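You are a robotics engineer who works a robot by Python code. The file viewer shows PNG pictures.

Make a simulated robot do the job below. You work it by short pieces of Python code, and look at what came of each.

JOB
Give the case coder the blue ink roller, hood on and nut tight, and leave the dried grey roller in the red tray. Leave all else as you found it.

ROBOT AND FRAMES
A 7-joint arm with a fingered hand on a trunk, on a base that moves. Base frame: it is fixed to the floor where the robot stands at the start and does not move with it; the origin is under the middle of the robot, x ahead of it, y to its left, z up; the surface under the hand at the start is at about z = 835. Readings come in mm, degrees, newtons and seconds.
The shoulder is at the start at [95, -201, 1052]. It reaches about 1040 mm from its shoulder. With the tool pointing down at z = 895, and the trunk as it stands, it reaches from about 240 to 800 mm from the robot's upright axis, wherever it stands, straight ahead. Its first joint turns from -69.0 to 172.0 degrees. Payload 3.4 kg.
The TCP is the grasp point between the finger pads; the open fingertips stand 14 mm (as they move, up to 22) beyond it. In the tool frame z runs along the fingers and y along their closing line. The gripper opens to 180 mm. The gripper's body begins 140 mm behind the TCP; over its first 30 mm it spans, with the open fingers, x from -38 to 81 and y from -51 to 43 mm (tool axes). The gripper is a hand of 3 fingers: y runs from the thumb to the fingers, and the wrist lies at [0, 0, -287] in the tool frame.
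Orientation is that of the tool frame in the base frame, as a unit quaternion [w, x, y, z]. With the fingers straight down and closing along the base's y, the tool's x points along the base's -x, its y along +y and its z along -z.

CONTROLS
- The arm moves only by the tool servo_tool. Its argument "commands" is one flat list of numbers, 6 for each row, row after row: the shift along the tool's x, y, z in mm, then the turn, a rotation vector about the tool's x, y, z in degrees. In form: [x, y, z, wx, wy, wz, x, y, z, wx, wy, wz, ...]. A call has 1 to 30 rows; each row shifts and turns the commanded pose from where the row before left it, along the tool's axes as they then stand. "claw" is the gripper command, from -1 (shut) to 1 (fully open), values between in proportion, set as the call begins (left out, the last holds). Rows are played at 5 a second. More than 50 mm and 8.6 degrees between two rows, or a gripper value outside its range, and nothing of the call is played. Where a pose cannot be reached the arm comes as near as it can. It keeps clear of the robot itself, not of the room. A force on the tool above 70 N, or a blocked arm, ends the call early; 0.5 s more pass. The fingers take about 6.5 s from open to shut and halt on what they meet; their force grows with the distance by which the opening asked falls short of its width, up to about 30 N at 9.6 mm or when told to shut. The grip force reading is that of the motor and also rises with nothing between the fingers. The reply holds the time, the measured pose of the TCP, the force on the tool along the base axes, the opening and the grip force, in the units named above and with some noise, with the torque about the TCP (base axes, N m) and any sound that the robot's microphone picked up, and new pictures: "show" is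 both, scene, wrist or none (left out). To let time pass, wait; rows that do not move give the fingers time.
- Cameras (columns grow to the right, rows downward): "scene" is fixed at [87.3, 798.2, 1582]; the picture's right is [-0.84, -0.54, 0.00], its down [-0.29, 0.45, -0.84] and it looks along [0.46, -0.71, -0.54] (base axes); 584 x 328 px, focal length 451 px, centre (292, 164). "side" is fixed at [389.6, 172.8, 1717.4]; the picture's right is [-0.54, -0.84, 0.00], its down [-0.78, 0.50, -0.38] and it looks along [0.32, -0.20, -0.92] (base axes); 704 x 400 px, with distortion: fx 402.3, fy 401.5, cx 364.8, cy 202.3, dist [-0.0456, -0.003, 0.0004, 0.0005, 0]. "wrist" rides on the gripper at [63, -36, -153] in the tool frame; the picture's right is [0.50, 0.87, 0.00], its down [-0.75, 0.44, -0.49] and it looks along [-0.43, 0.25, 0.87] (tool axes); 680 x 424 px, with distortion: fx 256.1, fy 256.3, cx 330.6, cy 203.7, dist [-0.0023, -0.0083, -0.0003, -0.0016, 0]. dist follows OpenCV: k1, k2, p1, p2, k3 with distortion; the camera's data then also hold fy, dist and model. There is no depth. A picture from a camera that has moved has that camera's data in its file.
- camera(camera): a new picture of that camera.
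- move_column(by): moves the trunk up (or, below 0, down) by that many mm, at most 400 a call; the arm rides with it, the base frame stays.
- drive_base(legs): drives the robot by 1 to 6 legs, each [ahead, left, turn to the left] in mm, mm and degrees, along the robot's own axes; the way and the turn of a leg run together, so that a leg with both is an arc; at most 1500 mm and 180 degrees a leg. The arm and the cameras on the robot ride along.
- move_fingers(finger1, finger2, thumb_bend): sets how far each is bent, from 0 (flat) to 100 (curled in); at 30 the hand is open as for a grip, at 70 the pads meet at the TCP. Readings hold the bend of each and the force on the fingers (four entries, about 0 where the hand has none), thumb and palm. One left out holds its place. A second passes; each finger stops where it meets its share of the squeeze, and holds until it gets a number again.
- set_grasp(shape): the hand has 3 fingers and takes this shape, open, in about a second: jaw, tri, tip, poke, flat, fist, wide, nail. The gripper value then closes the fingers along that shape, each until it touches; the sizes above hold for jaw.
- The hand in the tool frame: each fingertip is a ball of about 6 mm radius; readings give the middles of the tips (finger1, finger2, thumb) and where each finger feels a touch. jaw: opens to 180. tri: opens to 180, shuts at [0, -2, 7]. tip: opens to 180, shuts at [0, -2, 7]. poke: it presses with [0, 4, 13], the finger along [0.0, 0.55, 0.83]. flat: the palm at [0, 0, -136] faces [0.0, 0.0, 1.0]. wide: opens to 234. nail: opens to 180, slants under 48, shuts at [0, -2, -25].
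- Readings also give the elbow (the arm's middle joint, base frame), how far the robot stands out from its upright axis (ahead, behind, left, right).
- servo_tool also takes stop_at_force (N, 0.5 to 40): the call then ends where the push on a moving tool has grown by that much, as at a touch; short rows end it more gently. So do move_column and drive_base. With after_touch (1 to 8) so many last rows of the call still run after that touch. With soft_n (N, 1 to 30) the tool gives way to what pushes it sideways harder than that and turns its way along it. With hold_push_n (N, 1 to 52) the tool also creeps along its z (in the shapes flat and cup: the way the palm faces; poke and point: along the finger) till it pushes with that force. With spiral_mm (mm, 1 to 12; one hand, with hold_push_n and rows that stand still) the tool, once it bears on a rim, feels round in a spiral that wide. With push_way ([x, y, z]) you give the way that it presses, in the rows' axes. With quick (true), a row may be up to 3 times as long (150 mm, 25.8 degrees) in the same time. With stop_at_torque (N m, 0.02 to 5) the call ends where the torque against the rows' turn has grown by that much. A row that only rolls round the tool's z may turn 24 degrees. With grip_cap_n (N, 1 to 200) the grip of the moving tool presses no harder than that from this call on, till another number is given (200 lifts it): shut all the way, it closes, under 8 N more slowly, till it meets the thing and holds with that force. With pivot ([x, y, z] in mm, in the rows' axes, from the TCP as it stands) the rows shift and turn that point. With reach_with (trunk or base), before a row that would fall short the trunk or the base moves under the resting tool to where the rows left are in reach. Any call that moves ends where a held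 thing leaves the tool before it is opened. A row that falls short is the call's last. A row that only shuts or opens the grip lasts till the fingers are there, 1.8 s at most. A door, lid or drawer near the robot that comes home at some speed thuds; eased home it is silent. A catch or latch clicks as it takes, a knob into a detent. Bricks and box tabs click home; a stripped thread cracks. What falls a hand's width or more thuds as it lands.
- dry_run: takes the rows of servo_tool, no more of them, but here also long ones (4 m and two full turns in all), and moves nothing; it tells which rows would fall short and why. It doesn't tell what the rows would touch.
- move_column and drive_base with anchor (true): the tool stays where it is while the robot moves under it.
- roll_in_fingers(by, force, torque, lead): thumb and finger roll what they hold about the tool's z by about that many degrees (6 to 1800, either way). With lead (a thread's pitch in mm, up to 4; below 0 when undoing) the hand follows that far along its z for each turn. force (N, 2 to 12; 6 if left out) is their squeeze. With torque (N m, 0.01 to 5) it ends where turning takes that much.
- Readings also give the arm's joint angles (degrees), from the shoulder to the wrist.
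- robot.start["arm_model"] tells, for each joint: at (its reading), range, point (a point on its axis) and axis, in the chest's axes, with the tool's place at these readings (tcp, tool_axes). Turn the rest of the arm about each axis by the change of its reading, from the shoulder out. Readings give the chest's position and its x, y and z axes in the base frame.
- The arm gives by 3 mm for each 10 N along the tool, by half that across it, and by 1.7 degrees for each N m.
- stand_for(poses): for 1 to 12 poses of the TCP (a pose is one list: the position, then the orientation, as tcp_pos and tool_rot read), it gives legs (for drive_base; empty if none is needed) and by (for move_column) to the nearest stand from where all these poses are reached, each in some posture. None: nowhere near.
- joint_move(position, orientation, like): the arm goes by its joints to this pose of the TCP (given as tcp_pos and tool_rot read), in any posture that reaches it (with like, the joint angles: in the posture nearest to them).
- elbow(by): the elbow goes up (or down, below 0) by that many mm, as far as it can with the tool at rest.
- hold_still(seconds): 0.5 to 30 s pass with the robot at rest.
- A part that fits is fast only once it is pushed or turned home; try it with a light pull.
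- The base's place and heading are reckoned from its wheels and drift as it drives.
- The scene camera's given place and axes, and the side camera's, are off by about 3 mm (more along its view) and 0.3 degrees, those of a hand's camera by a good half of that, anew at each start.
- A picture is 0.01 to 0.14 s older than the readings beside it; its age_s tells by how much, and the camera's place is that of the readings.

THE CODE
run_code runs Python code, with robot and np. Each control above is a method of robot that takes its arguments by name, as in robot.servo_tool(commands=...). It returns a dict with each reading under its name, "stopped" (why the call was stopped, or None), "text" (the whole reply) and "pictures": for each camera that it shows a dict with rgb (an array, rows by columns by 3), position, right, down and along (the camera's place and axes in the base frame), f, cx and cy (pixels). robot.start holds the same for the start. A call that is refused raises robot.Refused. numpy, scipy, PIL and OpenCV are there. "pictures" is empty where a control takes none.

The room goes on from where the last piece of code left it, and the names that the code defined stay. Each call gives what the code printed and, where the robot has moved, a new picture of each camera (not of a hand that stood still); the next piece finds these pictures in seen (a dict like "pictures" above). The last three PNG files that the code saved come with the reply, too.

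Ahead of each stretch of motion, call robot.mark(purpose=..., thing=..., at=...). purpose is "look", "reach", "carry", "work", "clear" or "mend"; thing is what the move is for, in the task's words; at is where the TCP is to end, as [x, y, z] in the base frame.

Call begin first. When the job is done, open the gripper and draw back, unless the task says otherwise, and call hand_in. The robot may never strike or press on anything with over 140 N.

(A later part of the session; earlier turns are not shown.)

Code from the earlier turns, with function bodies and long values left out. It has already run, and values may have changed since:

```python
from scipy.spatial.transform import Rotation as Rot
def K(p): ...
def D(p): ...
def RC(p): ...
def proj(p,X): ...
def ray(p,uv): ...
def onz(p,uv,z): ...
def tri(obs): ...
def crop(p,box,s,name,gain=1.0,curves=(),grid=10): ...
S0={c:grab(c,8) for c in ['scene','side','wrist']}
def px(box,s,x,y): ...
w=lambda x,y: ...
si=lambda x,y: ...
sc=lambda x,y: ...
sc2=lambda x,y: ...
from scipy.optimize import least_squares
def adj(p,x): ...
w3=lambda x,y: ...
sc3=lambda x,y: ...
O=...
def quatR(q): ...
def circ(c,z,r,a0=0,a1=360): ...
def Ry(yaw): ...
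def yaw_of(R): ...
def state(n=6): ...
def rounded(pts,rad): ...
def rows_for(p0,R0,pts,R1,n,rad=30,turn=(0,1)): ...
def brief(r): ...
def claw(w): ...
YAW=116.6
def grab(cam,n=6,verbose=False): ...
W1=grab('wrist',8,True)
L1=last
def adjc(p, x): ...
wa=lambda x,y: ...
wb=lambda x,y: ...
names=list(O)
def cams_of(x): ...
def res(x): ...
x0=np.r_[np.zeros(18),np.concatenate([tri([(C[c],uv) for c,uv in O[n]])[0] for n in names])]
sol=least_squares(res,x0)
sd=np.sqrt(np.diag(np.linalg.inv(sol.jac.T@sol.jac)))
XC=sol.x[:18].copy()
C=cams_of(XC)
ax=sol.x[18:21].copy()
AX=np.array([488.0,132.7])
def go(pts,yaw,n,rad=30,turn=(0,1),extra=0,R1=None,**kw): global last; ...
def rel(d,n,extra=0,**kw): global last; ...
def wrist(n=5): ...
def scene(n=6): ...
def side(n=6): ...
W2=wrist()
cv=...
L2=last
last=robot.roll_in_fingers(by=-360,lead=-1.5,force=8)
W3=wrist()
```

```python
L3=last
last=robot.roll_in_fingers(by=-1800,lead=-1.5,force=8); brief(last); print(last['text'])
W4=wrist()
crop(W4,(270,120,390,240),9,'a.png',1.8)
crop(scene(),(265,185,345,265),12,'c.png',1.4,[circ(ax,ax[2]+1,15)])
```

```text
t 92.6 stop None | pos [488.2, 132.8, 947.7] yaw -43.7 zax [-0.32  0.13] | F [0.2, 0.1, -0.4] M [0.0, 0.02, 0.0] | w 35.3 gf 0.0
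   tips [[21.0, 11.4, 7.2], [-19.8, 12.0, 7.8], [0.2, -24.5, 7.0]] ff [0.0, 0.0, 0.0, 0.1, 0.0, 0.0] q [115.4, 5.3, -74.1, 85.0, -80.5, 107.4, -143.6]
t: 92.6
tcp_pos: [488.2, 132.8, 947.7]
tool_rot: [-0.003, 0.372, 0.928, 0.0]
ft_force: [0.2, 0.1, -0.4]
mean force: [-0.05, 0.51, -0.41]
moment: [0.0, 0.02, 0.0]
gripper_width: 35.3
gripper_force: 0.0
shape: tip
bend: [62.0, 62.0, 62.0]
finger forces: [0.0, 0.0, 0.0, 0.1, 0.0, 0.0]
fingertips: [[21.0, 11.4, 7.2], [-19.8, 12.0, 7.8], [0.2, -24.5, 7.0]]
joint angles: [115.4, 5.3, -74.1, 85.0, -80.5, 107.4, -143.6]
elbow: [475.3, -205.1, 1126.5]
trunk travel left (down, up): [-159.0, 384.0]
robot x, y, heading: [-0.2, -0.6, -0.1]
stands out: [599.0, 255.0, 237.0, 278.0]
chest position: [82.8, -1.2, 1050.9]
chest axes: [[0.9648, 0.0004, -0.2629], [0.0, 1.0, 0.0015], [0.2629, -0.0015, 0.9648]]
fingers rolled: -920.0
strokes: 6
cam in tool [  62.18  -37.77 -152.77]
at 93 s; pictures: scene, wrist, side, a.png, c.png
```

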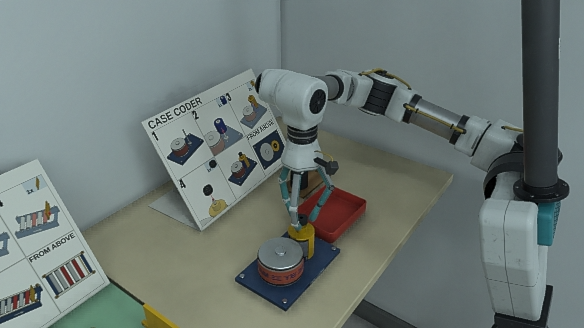

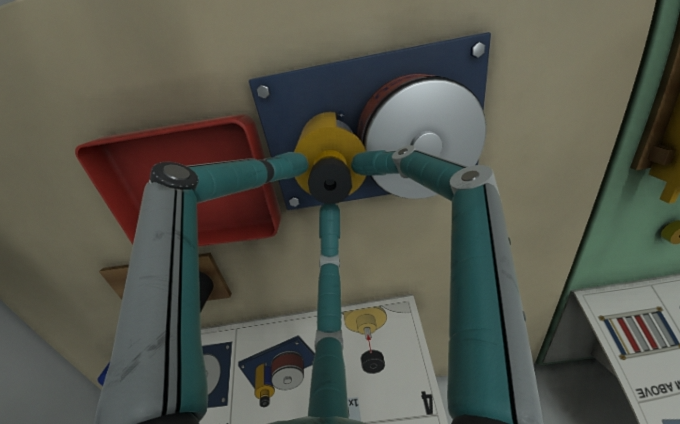

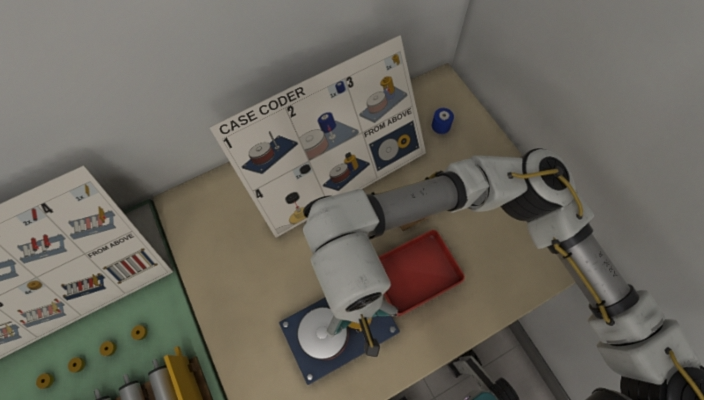

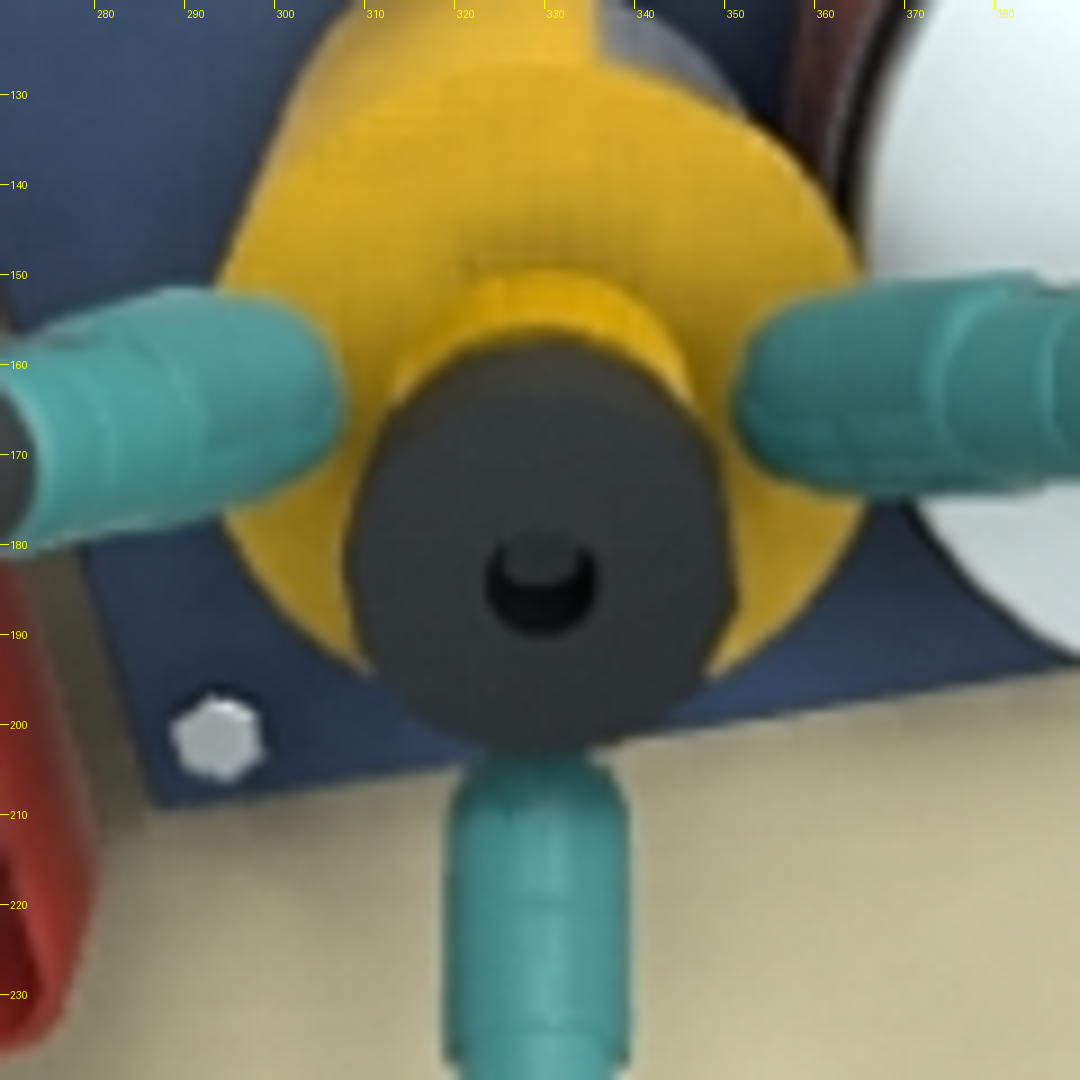

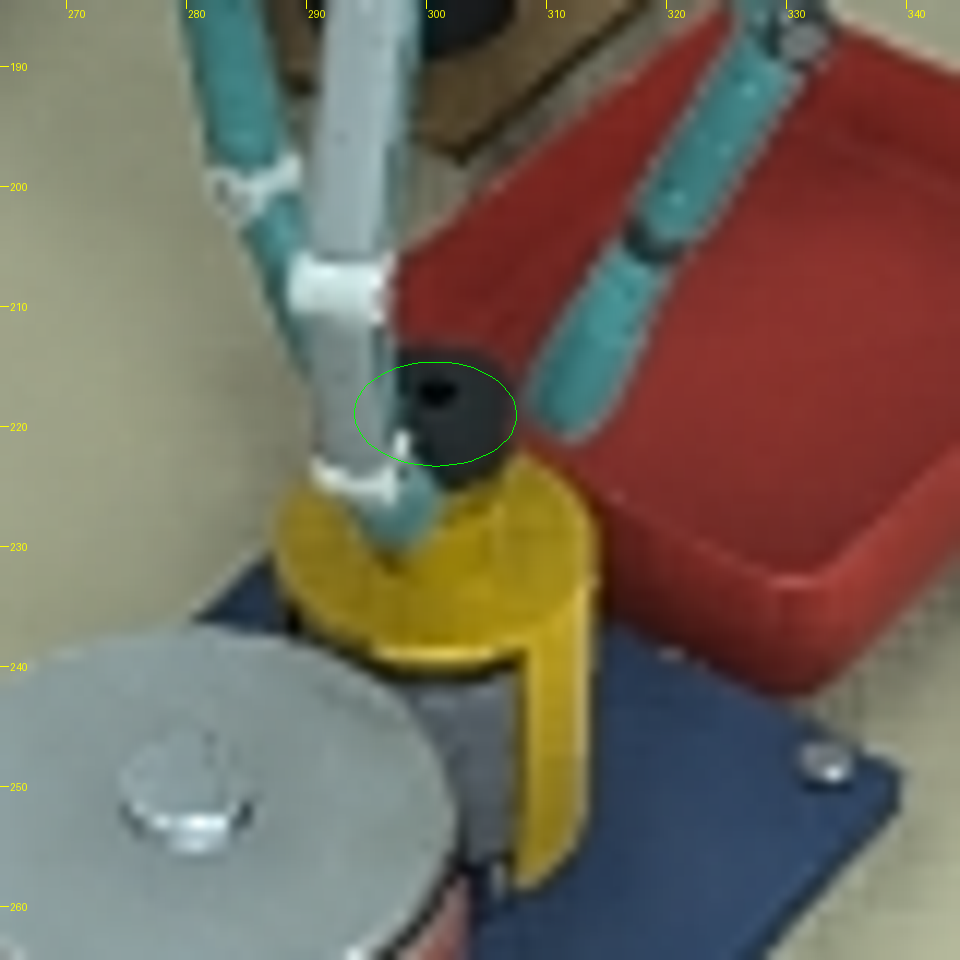

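```python
L4=last
last=robot.roll_in_fingers(by=-1800,lead=-1.5,force=8); brief(last); print(last['text'])
W5=wrist()
crop(W5,(270,120,390,240),9,'a.png',1.8)
crop(scene(),(265,185,345,265),12,'c.png',1.4,[circ(ax,ax[2]+1,15)])
```

```text
t 107.1 stop it has come off its thread and is still held | pos [487.1, 133.2, 952.5] yaw -43.8 zax [-0.08  0.4 ] | F [0.2, 0.0, -0.1] M [0.03, 0.01, 0.02] | w 26.2 gf 5.9
   tips [[15.0, 9.2, 6.8], [-16.1, 10.8, 6.8], [0.0, -17.9, 6.5]] ff [4.8, 5.1, 0.1, 0.0, 4.9, 0.1] q [119.1, 6.0, -77.9, 84.9, -76.9, 104.1, -144.1]
t: 107.1
tcp_pos: [487.1, 133.2, 952.5]
tool_rot: [-0.002, 0.373, 0.928, 0.003]
ft_force: [0.2, 0.0, -0.1]
moment: [0.03, 0.01, 0.02]
gripper_width: 26.2
gripper_force: 5.9
shape: tip
bend: [65.0, 65.0, 64.0]
finger forces: [4.8, 5.1, 0.1, 0.0, 4.9, 0.1]
fingertips: [[15.0, 9.2, 6.8], [-16.1, 10.8, 6.8], [0.0, -17.9, 6.5]]
touch: [[11.3, 8.0, 6.6], [-11.7, 8.4, 6.8], [-0.7, -14.2, 7.7]]
joint angles: [119.1, 6.0, -77.9, 84.9, -76.9, 104.1, -144.1]
elbow: [469.1, -211.2, 1147.9]
trunk travel left (down, up): [-158.0, 384.0]
robot x, y, heading: [-0.2, -0.6, -0.1]
stands out: [597.0, 255.0, 237.0, 281.0]
chest position: [82.8, -1.3, 1050.8]
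chest axes: [[0.9648, 0.0004, -0.2629], [0.0, 1.0, 0.0016], [0.2629, -0.0016, 0.9648]]
fingers rolled: -180.0
strokes: 2
stopped: it has come off its thread and is still held
cam in tool [  62.72  -35.2  -155.37]
at 107 s; pictures: scene, wrist, side, a.png, c.png
```

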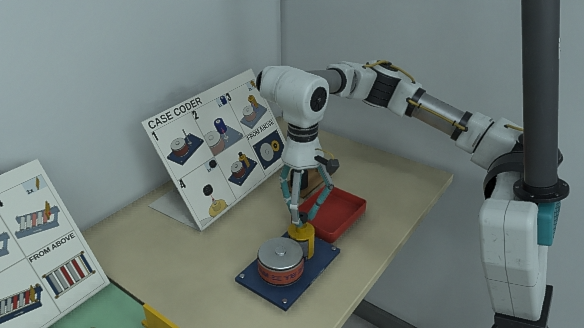

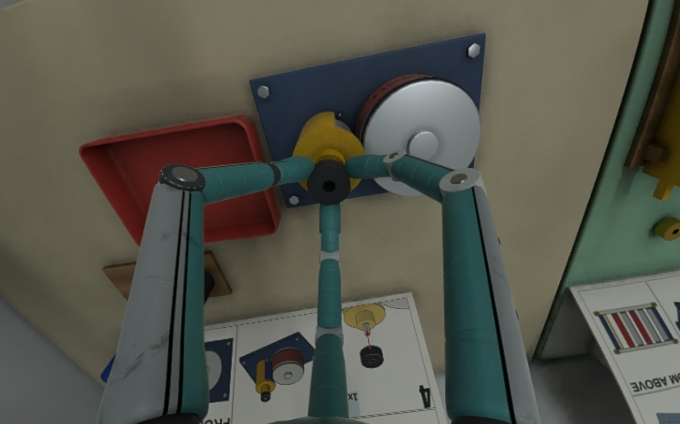

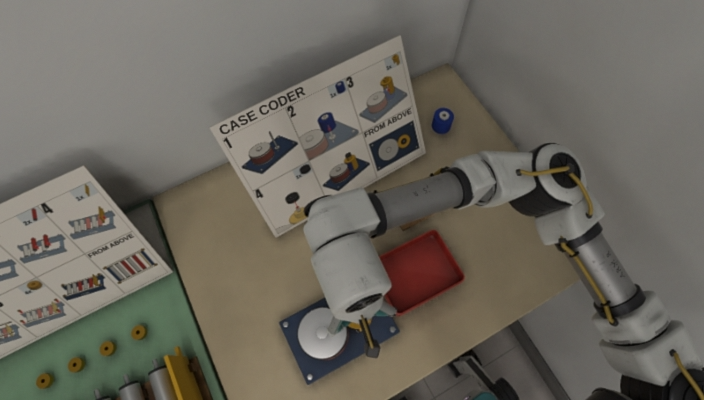

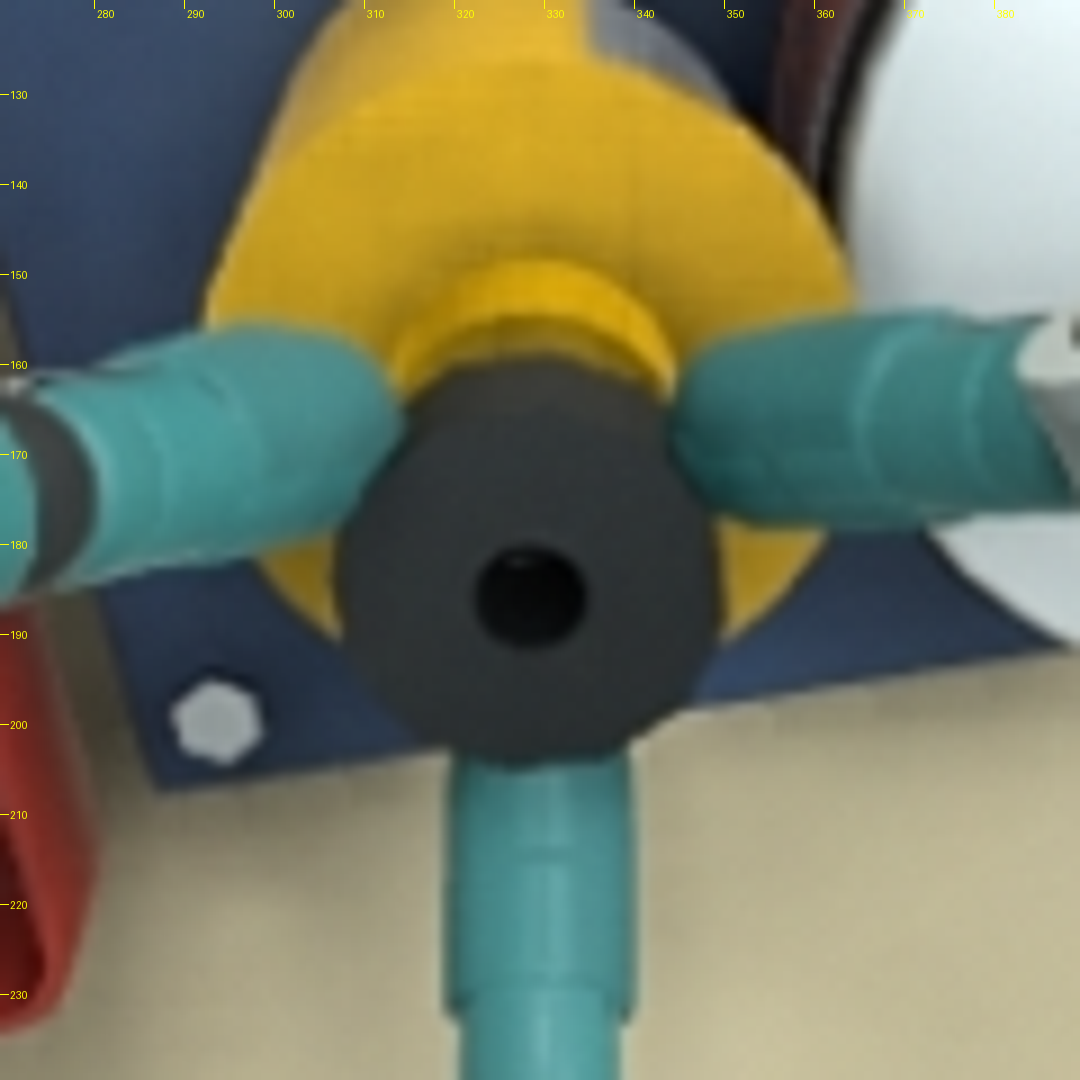

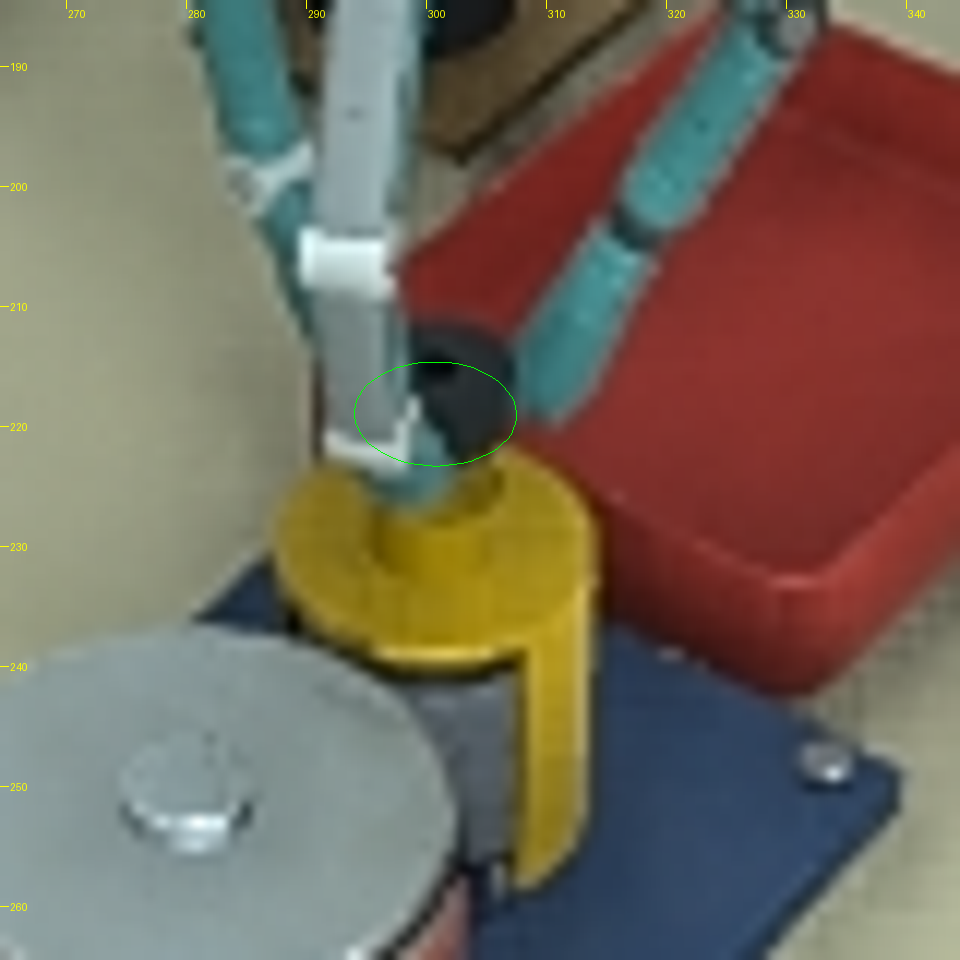

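```python
L5=last
SIa,SCa=C['side'],C['scene']
a6=lambda x,y:px((130,60),6,x,y); b5=lambda x,y:px((200,25),5,x,y)
for n,(u,v) in {'sign bl':(a6(425,1030),b5(383,1062)),'sign br':(a6(978,582),b5(1130,640)),'sign tl':(a6(68,374),b5(50,513)),'sign tr':(a6(728,52),b5(1003,50)),'table corner':(a6(895,340),b5(1238,190))}.items():
    print(n,tri([(SCa,u),(SIa,v)]))
for uv in [(605,263),(152,200),(228,398),(400,394)]: print('table',onz(SIa,uv,835))
print('tray rim',tri([(C['wrist'],w3(1070,718)),(SCa,sc3(192,882))]),tri([(C['wrist'],w3(1255,432)),(SCa,sc3(555,1068))]),tri([(C['wrist'],w3(735,77)),(SCa,sc3(868,775))]),onz(SCa,sc3(520,626),865))
print('black',onz(SCa,sc3(265,506),891))
```

```text
sign bl (array([741.36, 195.62, 833.91]), [1.1, 1.1])
sign br (array([ 735.23, -223.06,  838.91]), [0.9, 0.9])
sign tl (array([ 889.82,  194.82, 1098.18]), [0.6, 0.6])
sign tr (array([ 886.36, -225.98, 1097.85]), [0.3, 0.3])
table corner (array([ 942.8 , -451.44,  828.93]), [0.2, 0.2])
table [ 283.71 -403.6   835.  ]
table [985.22 407.68 835.  ]
table [491.   436.56 835.  ]
table [313.96 140.43 835.  ]
tray rim (array([565.6 ,  50.92, 870.98]), [1.3, 1.3]) (array([446.5 ,  60.47, 867.19]), [0.2, 0.2]) (array([ 432.52, -101.47,  866.8 ]), [1.4, 1.4]) [ 554.01 -115.86  865.  ]
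black [634.71 -96.87 891.  ]
at 107 s; pictures: none, as the robot has not moved
```

```python
NUTP=np.array([625,155.])
robot.mark(purpose='carry',thing='nut',at=[625,155,848])
go([[487.3,133.1,985],[*NUTP,975],[*NUTP,858]],-85,16,rad=[22,60],turn=(0.1,0.9))
W6=wrist(); L6=last
crop(W6,(270,120,390,240),7,'a.png',1.8)
S6=scene(); crop(S6,(210,185,345,275),8,'c.png',1.4)
SI6=side(); crop(SI6,(300,270,400,360),10,'b.png',1.4)
```

```text
t 110.7 stop None | pos [626.0, 154.1, 859.0] yaw -85.1 zax [ 0.08 -0.08] | F [-0.4, -0.1, 0.0] M [0.0, -0.02, -0.05] | w 27.6 gf 21.2
   tips [[14.0, 9.1, 5.7], [-16.1, 10.8, 6.8], [0.0, -15.9, 5.0]] ff [18.8, 21.5, 0.0, 0.0, 18.6, 0.1] q [115.3, 0.0, -90.6, 60.2, -81.1, 94.6, -124.5]
cam in tool [  62.88  -36.59 -152.24]
at 111 s; pictures: scene, wrist, side, a.png, c.png, b.png
```

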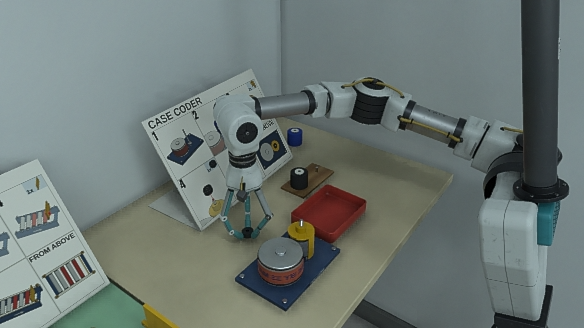

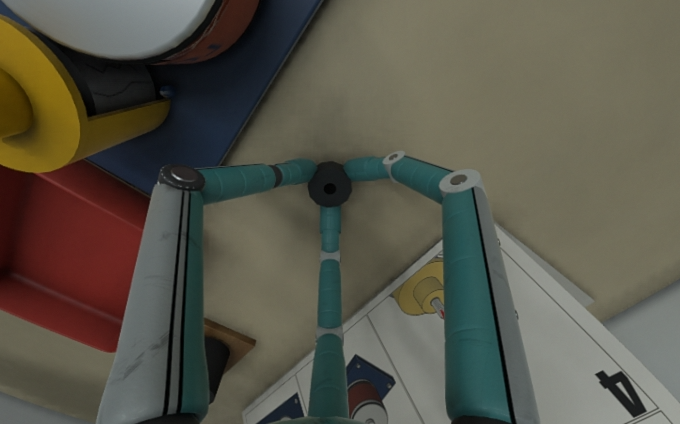

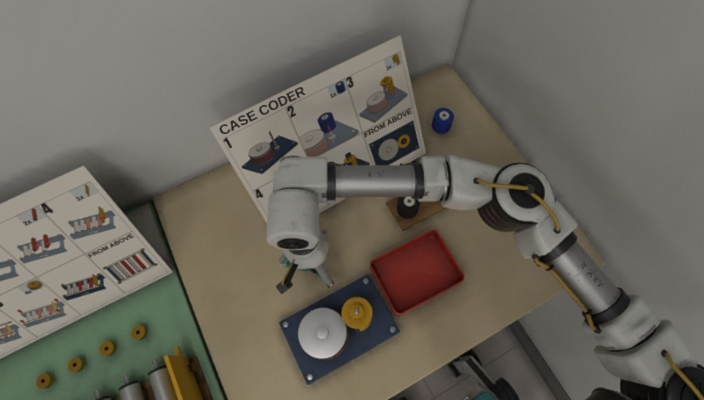

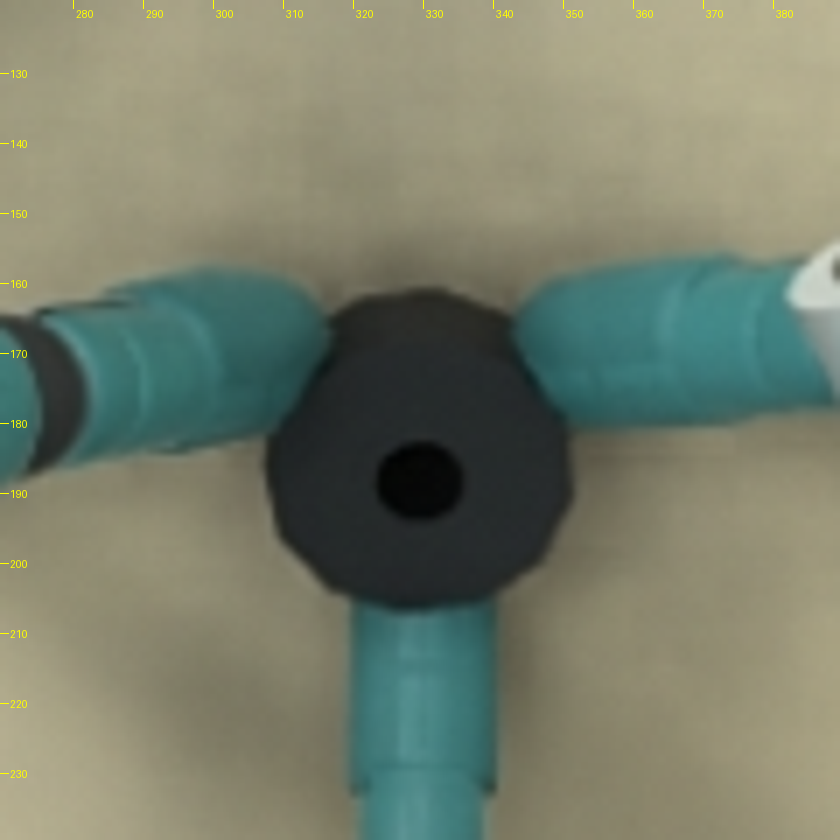

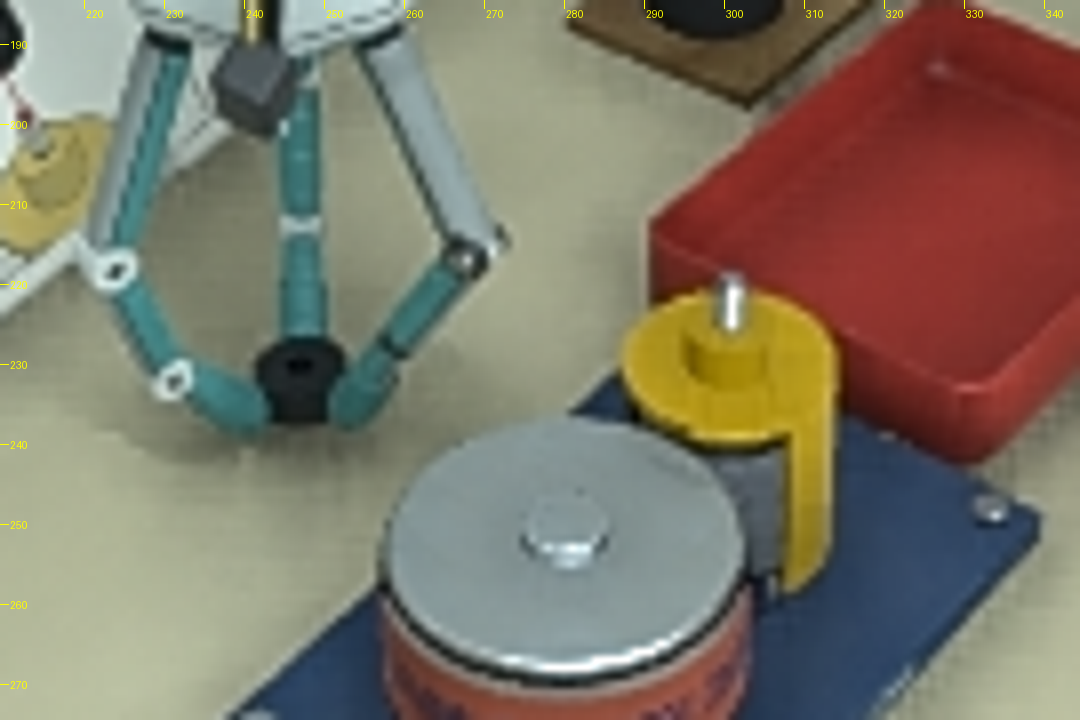

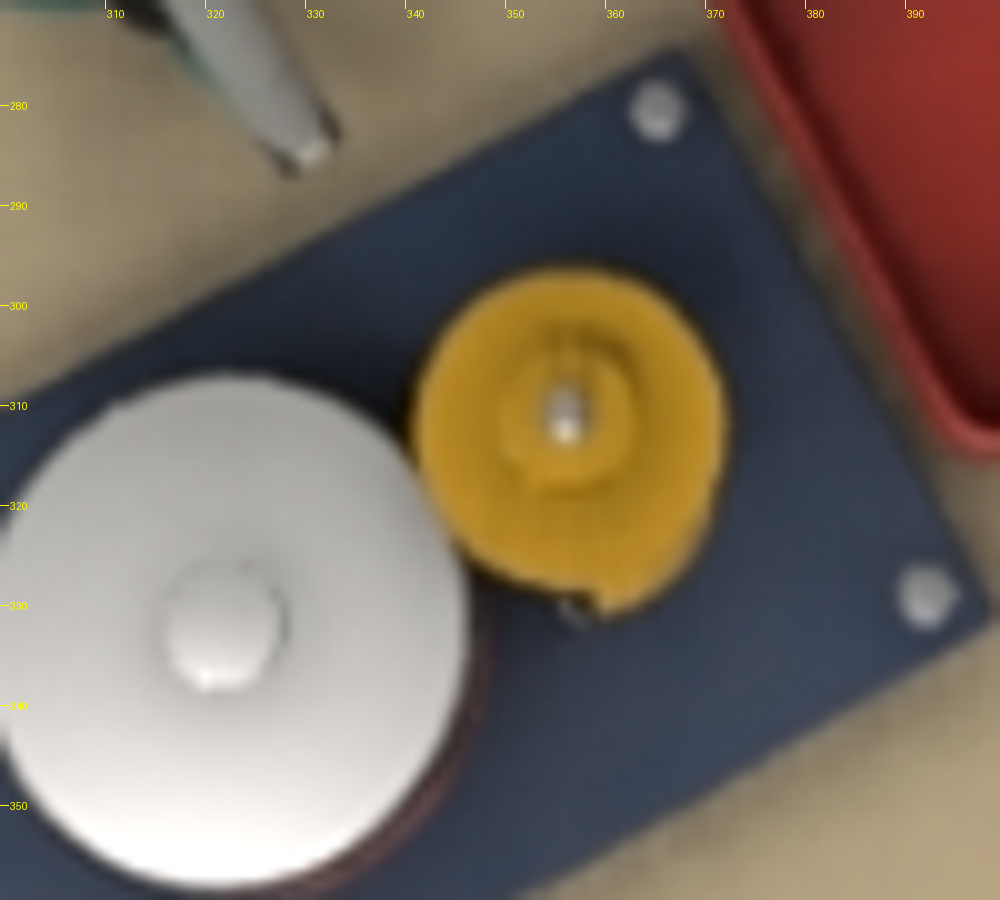

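```python
rel([0,0,-15],7,stop_at_force=2.5,grip_cap_n=8); print(last['text'])
```

```text
t 112.5 stop stopped in row 6: the force on the tool changed by as much as was asked; the commanded pose now lies on the row's line, as far along as the tool got | pos [626.0, 155.4, 851.4] yaw -85.1 zax [-0.08 -0.08] | F [0.3, -2.0, 0.2] M [0.02, 0.01, 0.01] | w 26.7 gf 6.6
   tips [[16.0, 9.2, 6.6], [-16.1, 10.8, 6.8], [0.9, -18.1, 6.1]] ff [5.8, 7.5, 0.0, 0.1, 4.8, 0.1] q [114.7, -0.1, -90.9, 60.3, -81.4, 94.0, -124.4]
t: 112.5
tcp_pos: [626.0, 155.4, 851.4]
tool_rot: [0.0, 0.676, 0.737, -0.001]
ft_force: [0.3, -2.0, 0.2]
moment: [0.02, 0.01, 0.01]
gripper_width: 26.7
gripper_force: 6.6
shape: tip
bend: [65.0, 65.0, 64.0]
finger forces: [5.8, 7.5, 0.0, 0.1, 4.8, 0.1]
fingertips: [[16.0, 9.2, 6.6], [-16.1, 10.8, 6.8], [0.9, -18.1, 6.1]]
touch: [[11.0, 7.3, 6.4], [-13.2, 8.0, 6.7], [-0.1, -13.4, 5.7]]
joint angles: [114.7, -0.1, -90.9, 60.3, -81.4, 94.0, -124.4]
elbow: [474.0, -169.7, 1110.8]
joints allow a turn about the tool's z of: [300.0, -40.0]
trunk travel left (down, up): [-158.0, 384.0]
robot x, y, heading: [-0.2, -0.6, -0.1]
stands out: [732.0, 255.0, 238.0, 261.0]
chest position: [83.0, -1.1, 1051.0]
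chest axes: [[0.9648, 0.0004, -0.2629], [0.0, 1.0, 0.0014], [0.2629, -0.0014, 0.9648]]
stopped in row 6: the force on the tool changed by as much as was asked; the commanded pose now lies on the row's line, as far along as the tool got
at 112 s; pictures: scene, wrist, side
```

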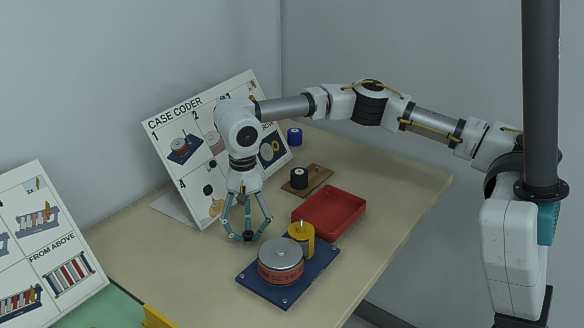

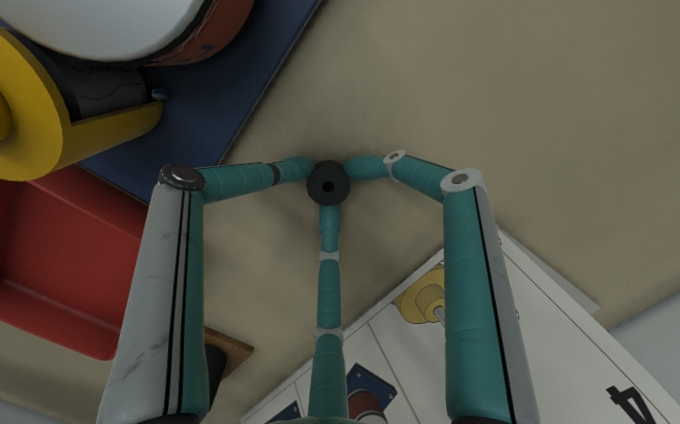

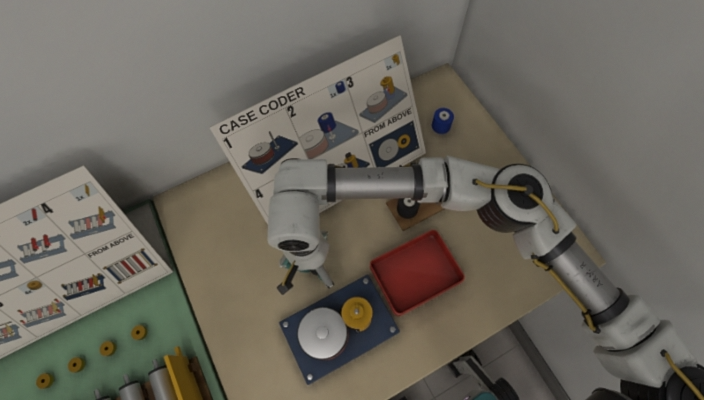

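```python
W7=wrist(); L7=last; S7=scene(10)
p=np.array(last['tcp_pos'])
cv=[circ(p,847,15),circ(p,835,15)]
crop(S7,(222,212,275,255),20,'c.png',1.6,cv)
crop(W7,(270,120,390,240),8,'a.png',2.2)
crop(S6,(222,212,275,255),20,'b.png',1.6,cv)
```

```text
cam in tool [  62.83  -37.43 -153.53]
at 112 s; pictures: c.png, a.png, b.png
```

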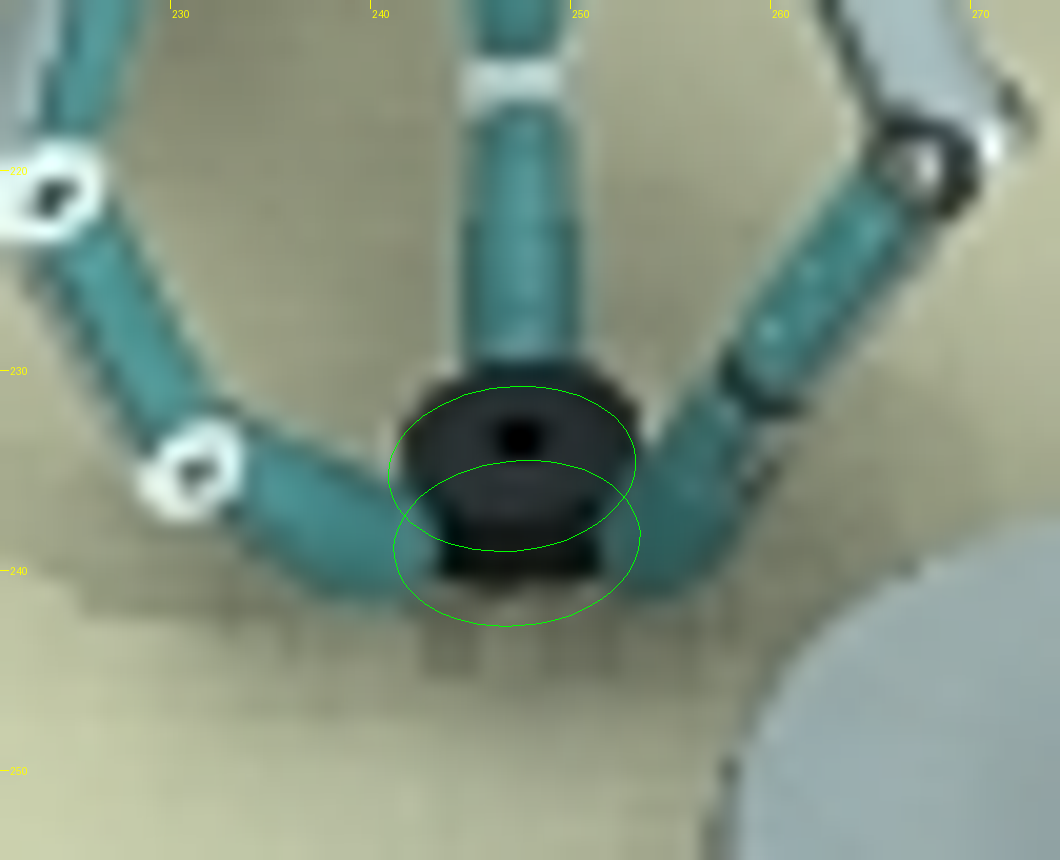

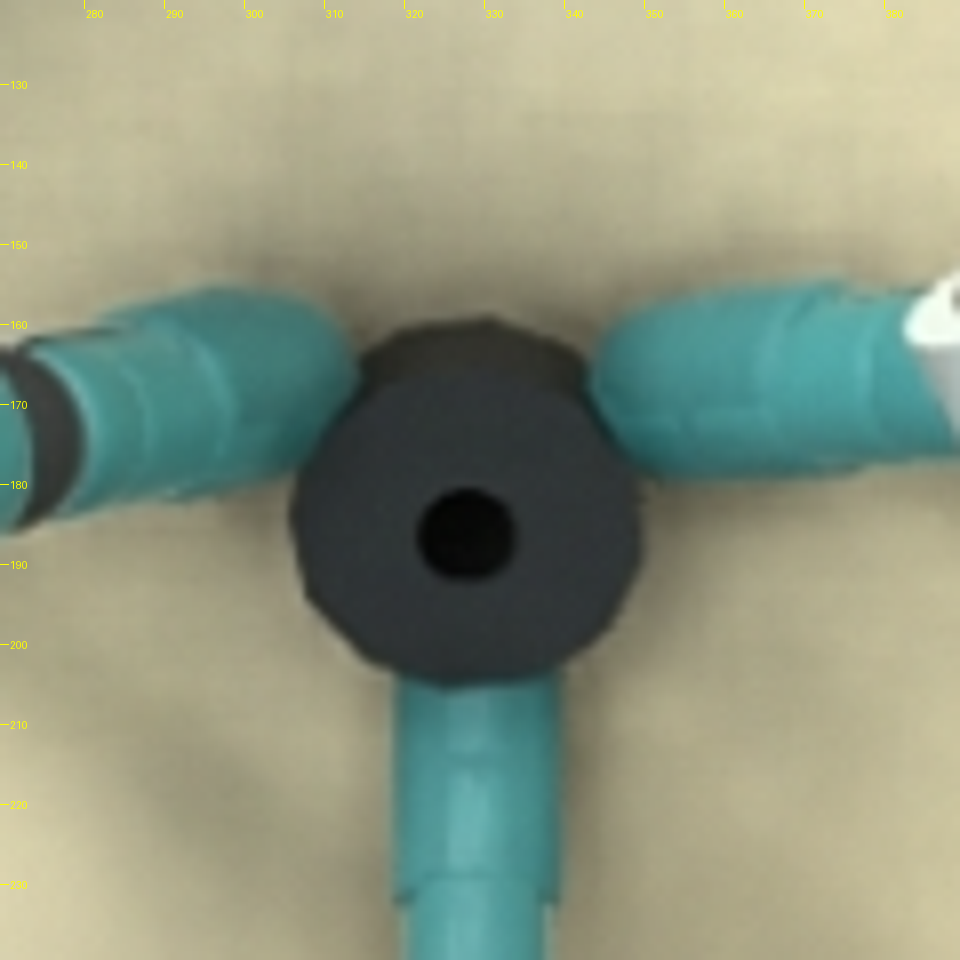

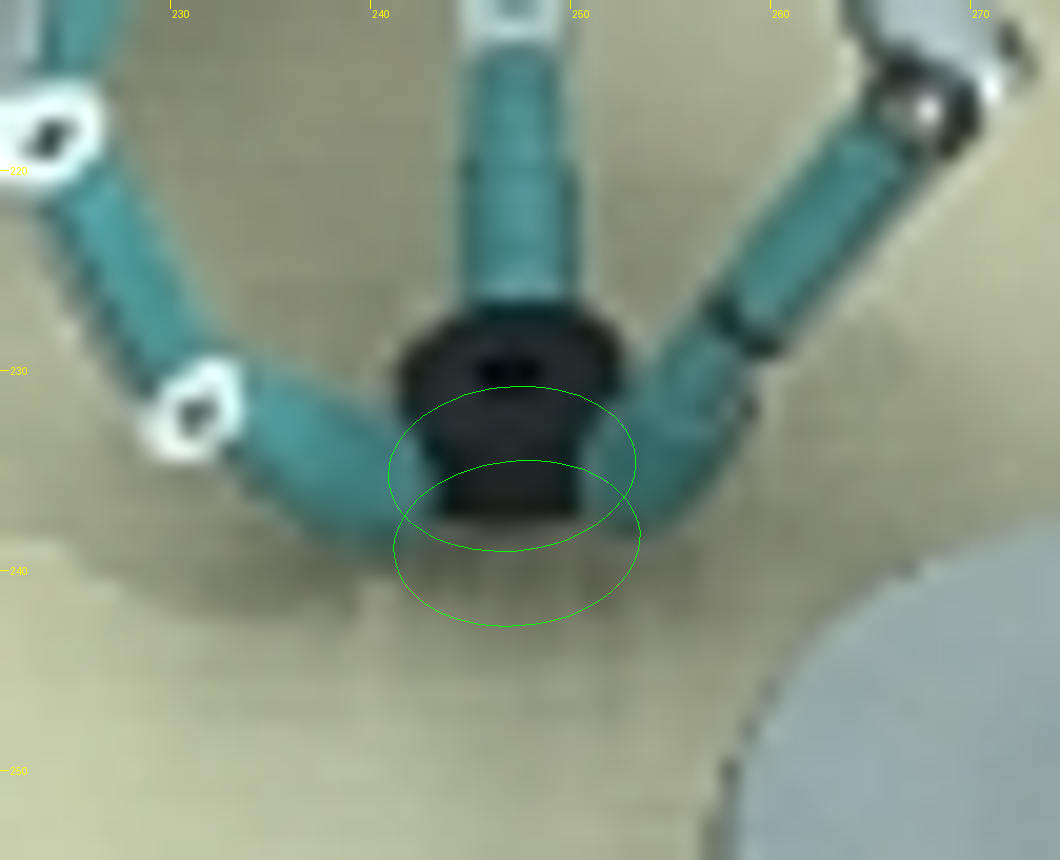

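```python
robot.mark(purpose='clear',thing='nut',at=[626,155,880])
last=robot.servo_tool(commands=[0,0,0.7,0,0,0]+[0.]*12,claw=claw(38)); brief(last); print(last.get('mean force'))
W8=wrist(); L8=last; S8=scene()
crop(W8,(270,120,390,240),8,'a.png',2.2)
crop(S8,(222,212,275,255),20,'c.png',1.6,cv)
```

```text
t 114.0 stop None | pos [625.8, 154.2, 850.6] yaw -85.1 zax [-0.08 -0.08] | F [0.1, 0.0, 0.0] M [0.01, -0.03, 0.0] | w 39.8 gf 0.0
   tips [[22.3, 12.2, 6.2], [-21.5, 12.9, 7.5], [0.8, -25.5, 6.9]] ff [0.1, 0.0, 0.1, 0.0, 0.1, 0.1] q [114.6, -0.1, -90.9, 60.3, -81.5, 93.9, -124.5]
[-0.19, -0.3, -0.37]
cam in tool [  63.76  -36.55 -151.93]
at 114 s; pictures: scene, wrist, side, a.png, c.png
```

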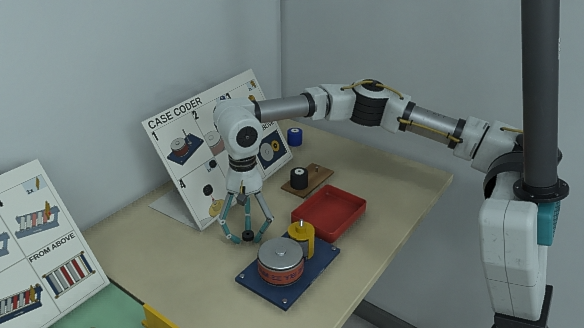

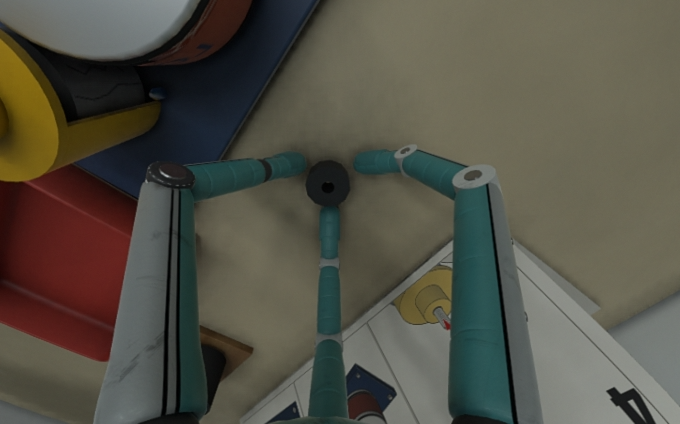

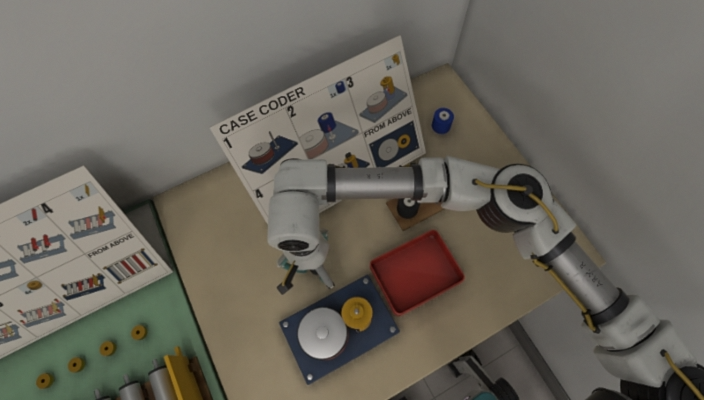

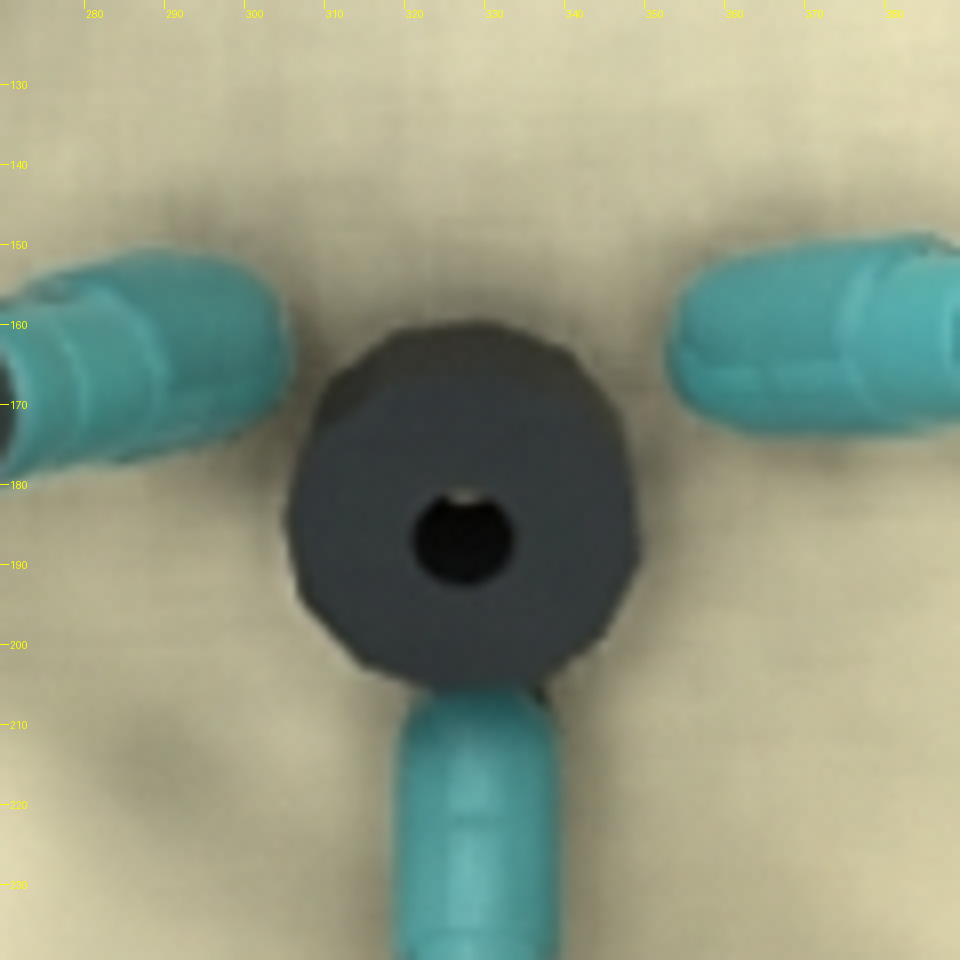

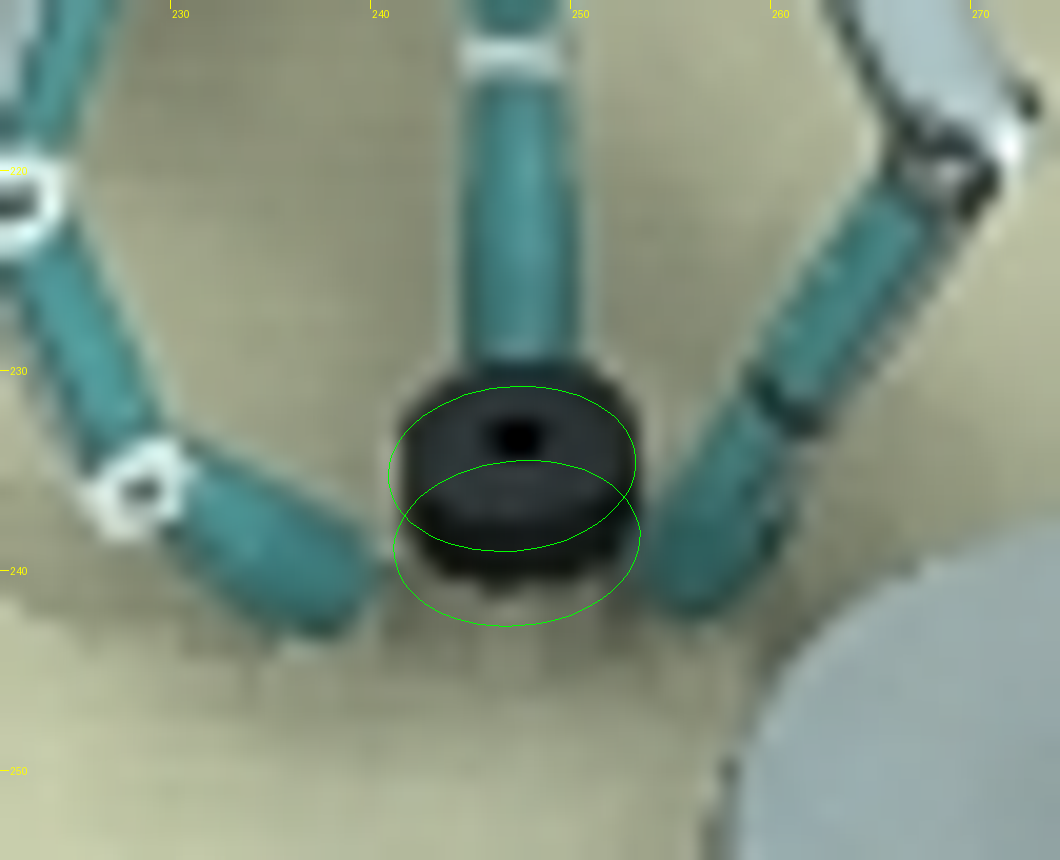

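```python
Ws=[(S0['wrist'],robot.start,False),(W1,L1,False),(W2,L2,True),(W3,L3,True),(W4,L4,True),(W5,L5,True),(W6,L6,True),(W7,L7,True),(W8,L8,True)]
ts=[];Ms=[]
for Wp,r,done in Ws:
    if not done: Wp=adjc(Wp,XC[:6])
    R=quatR(r['tool_rot']); ts.append(R.T@(Wp['position']-r['tcp_pos'])); Ms.append(RC(Wp)@R)
print(np.mean(ts,0),np.std(ts,0)); print(np.mean(Ms,0).round(4).tolist(),np.std(Ms,0).max())
cv=[circ(AX,924,12),circ(AX,912,12),circ(AX,912,30),circ(AX,909,30),circ(AX,847,30,156,376),circ(AX,905,24,0,120),circ(AX,855,24,0,120),[ax]]
crop(W6,(0,0,190,190),6,'a.png',1.8,cv)
crop(S8,(275,205,335,270),16,'c.png',1.4,cv)
crop(W8,(380,255,480,345),9,'b.png',1.6)
```

```text
[  64.37  -36.64 -154.41] [0.58 1.19 1.01]
[[0.501, 0.8654, -0.0008], [-0.7544, 0.4363, -0.4904], [-0.4241, 0.2463, 0.8715]] 0.0015091127243618211
at 114 s; pictures: a.png, c.png, b.png
```

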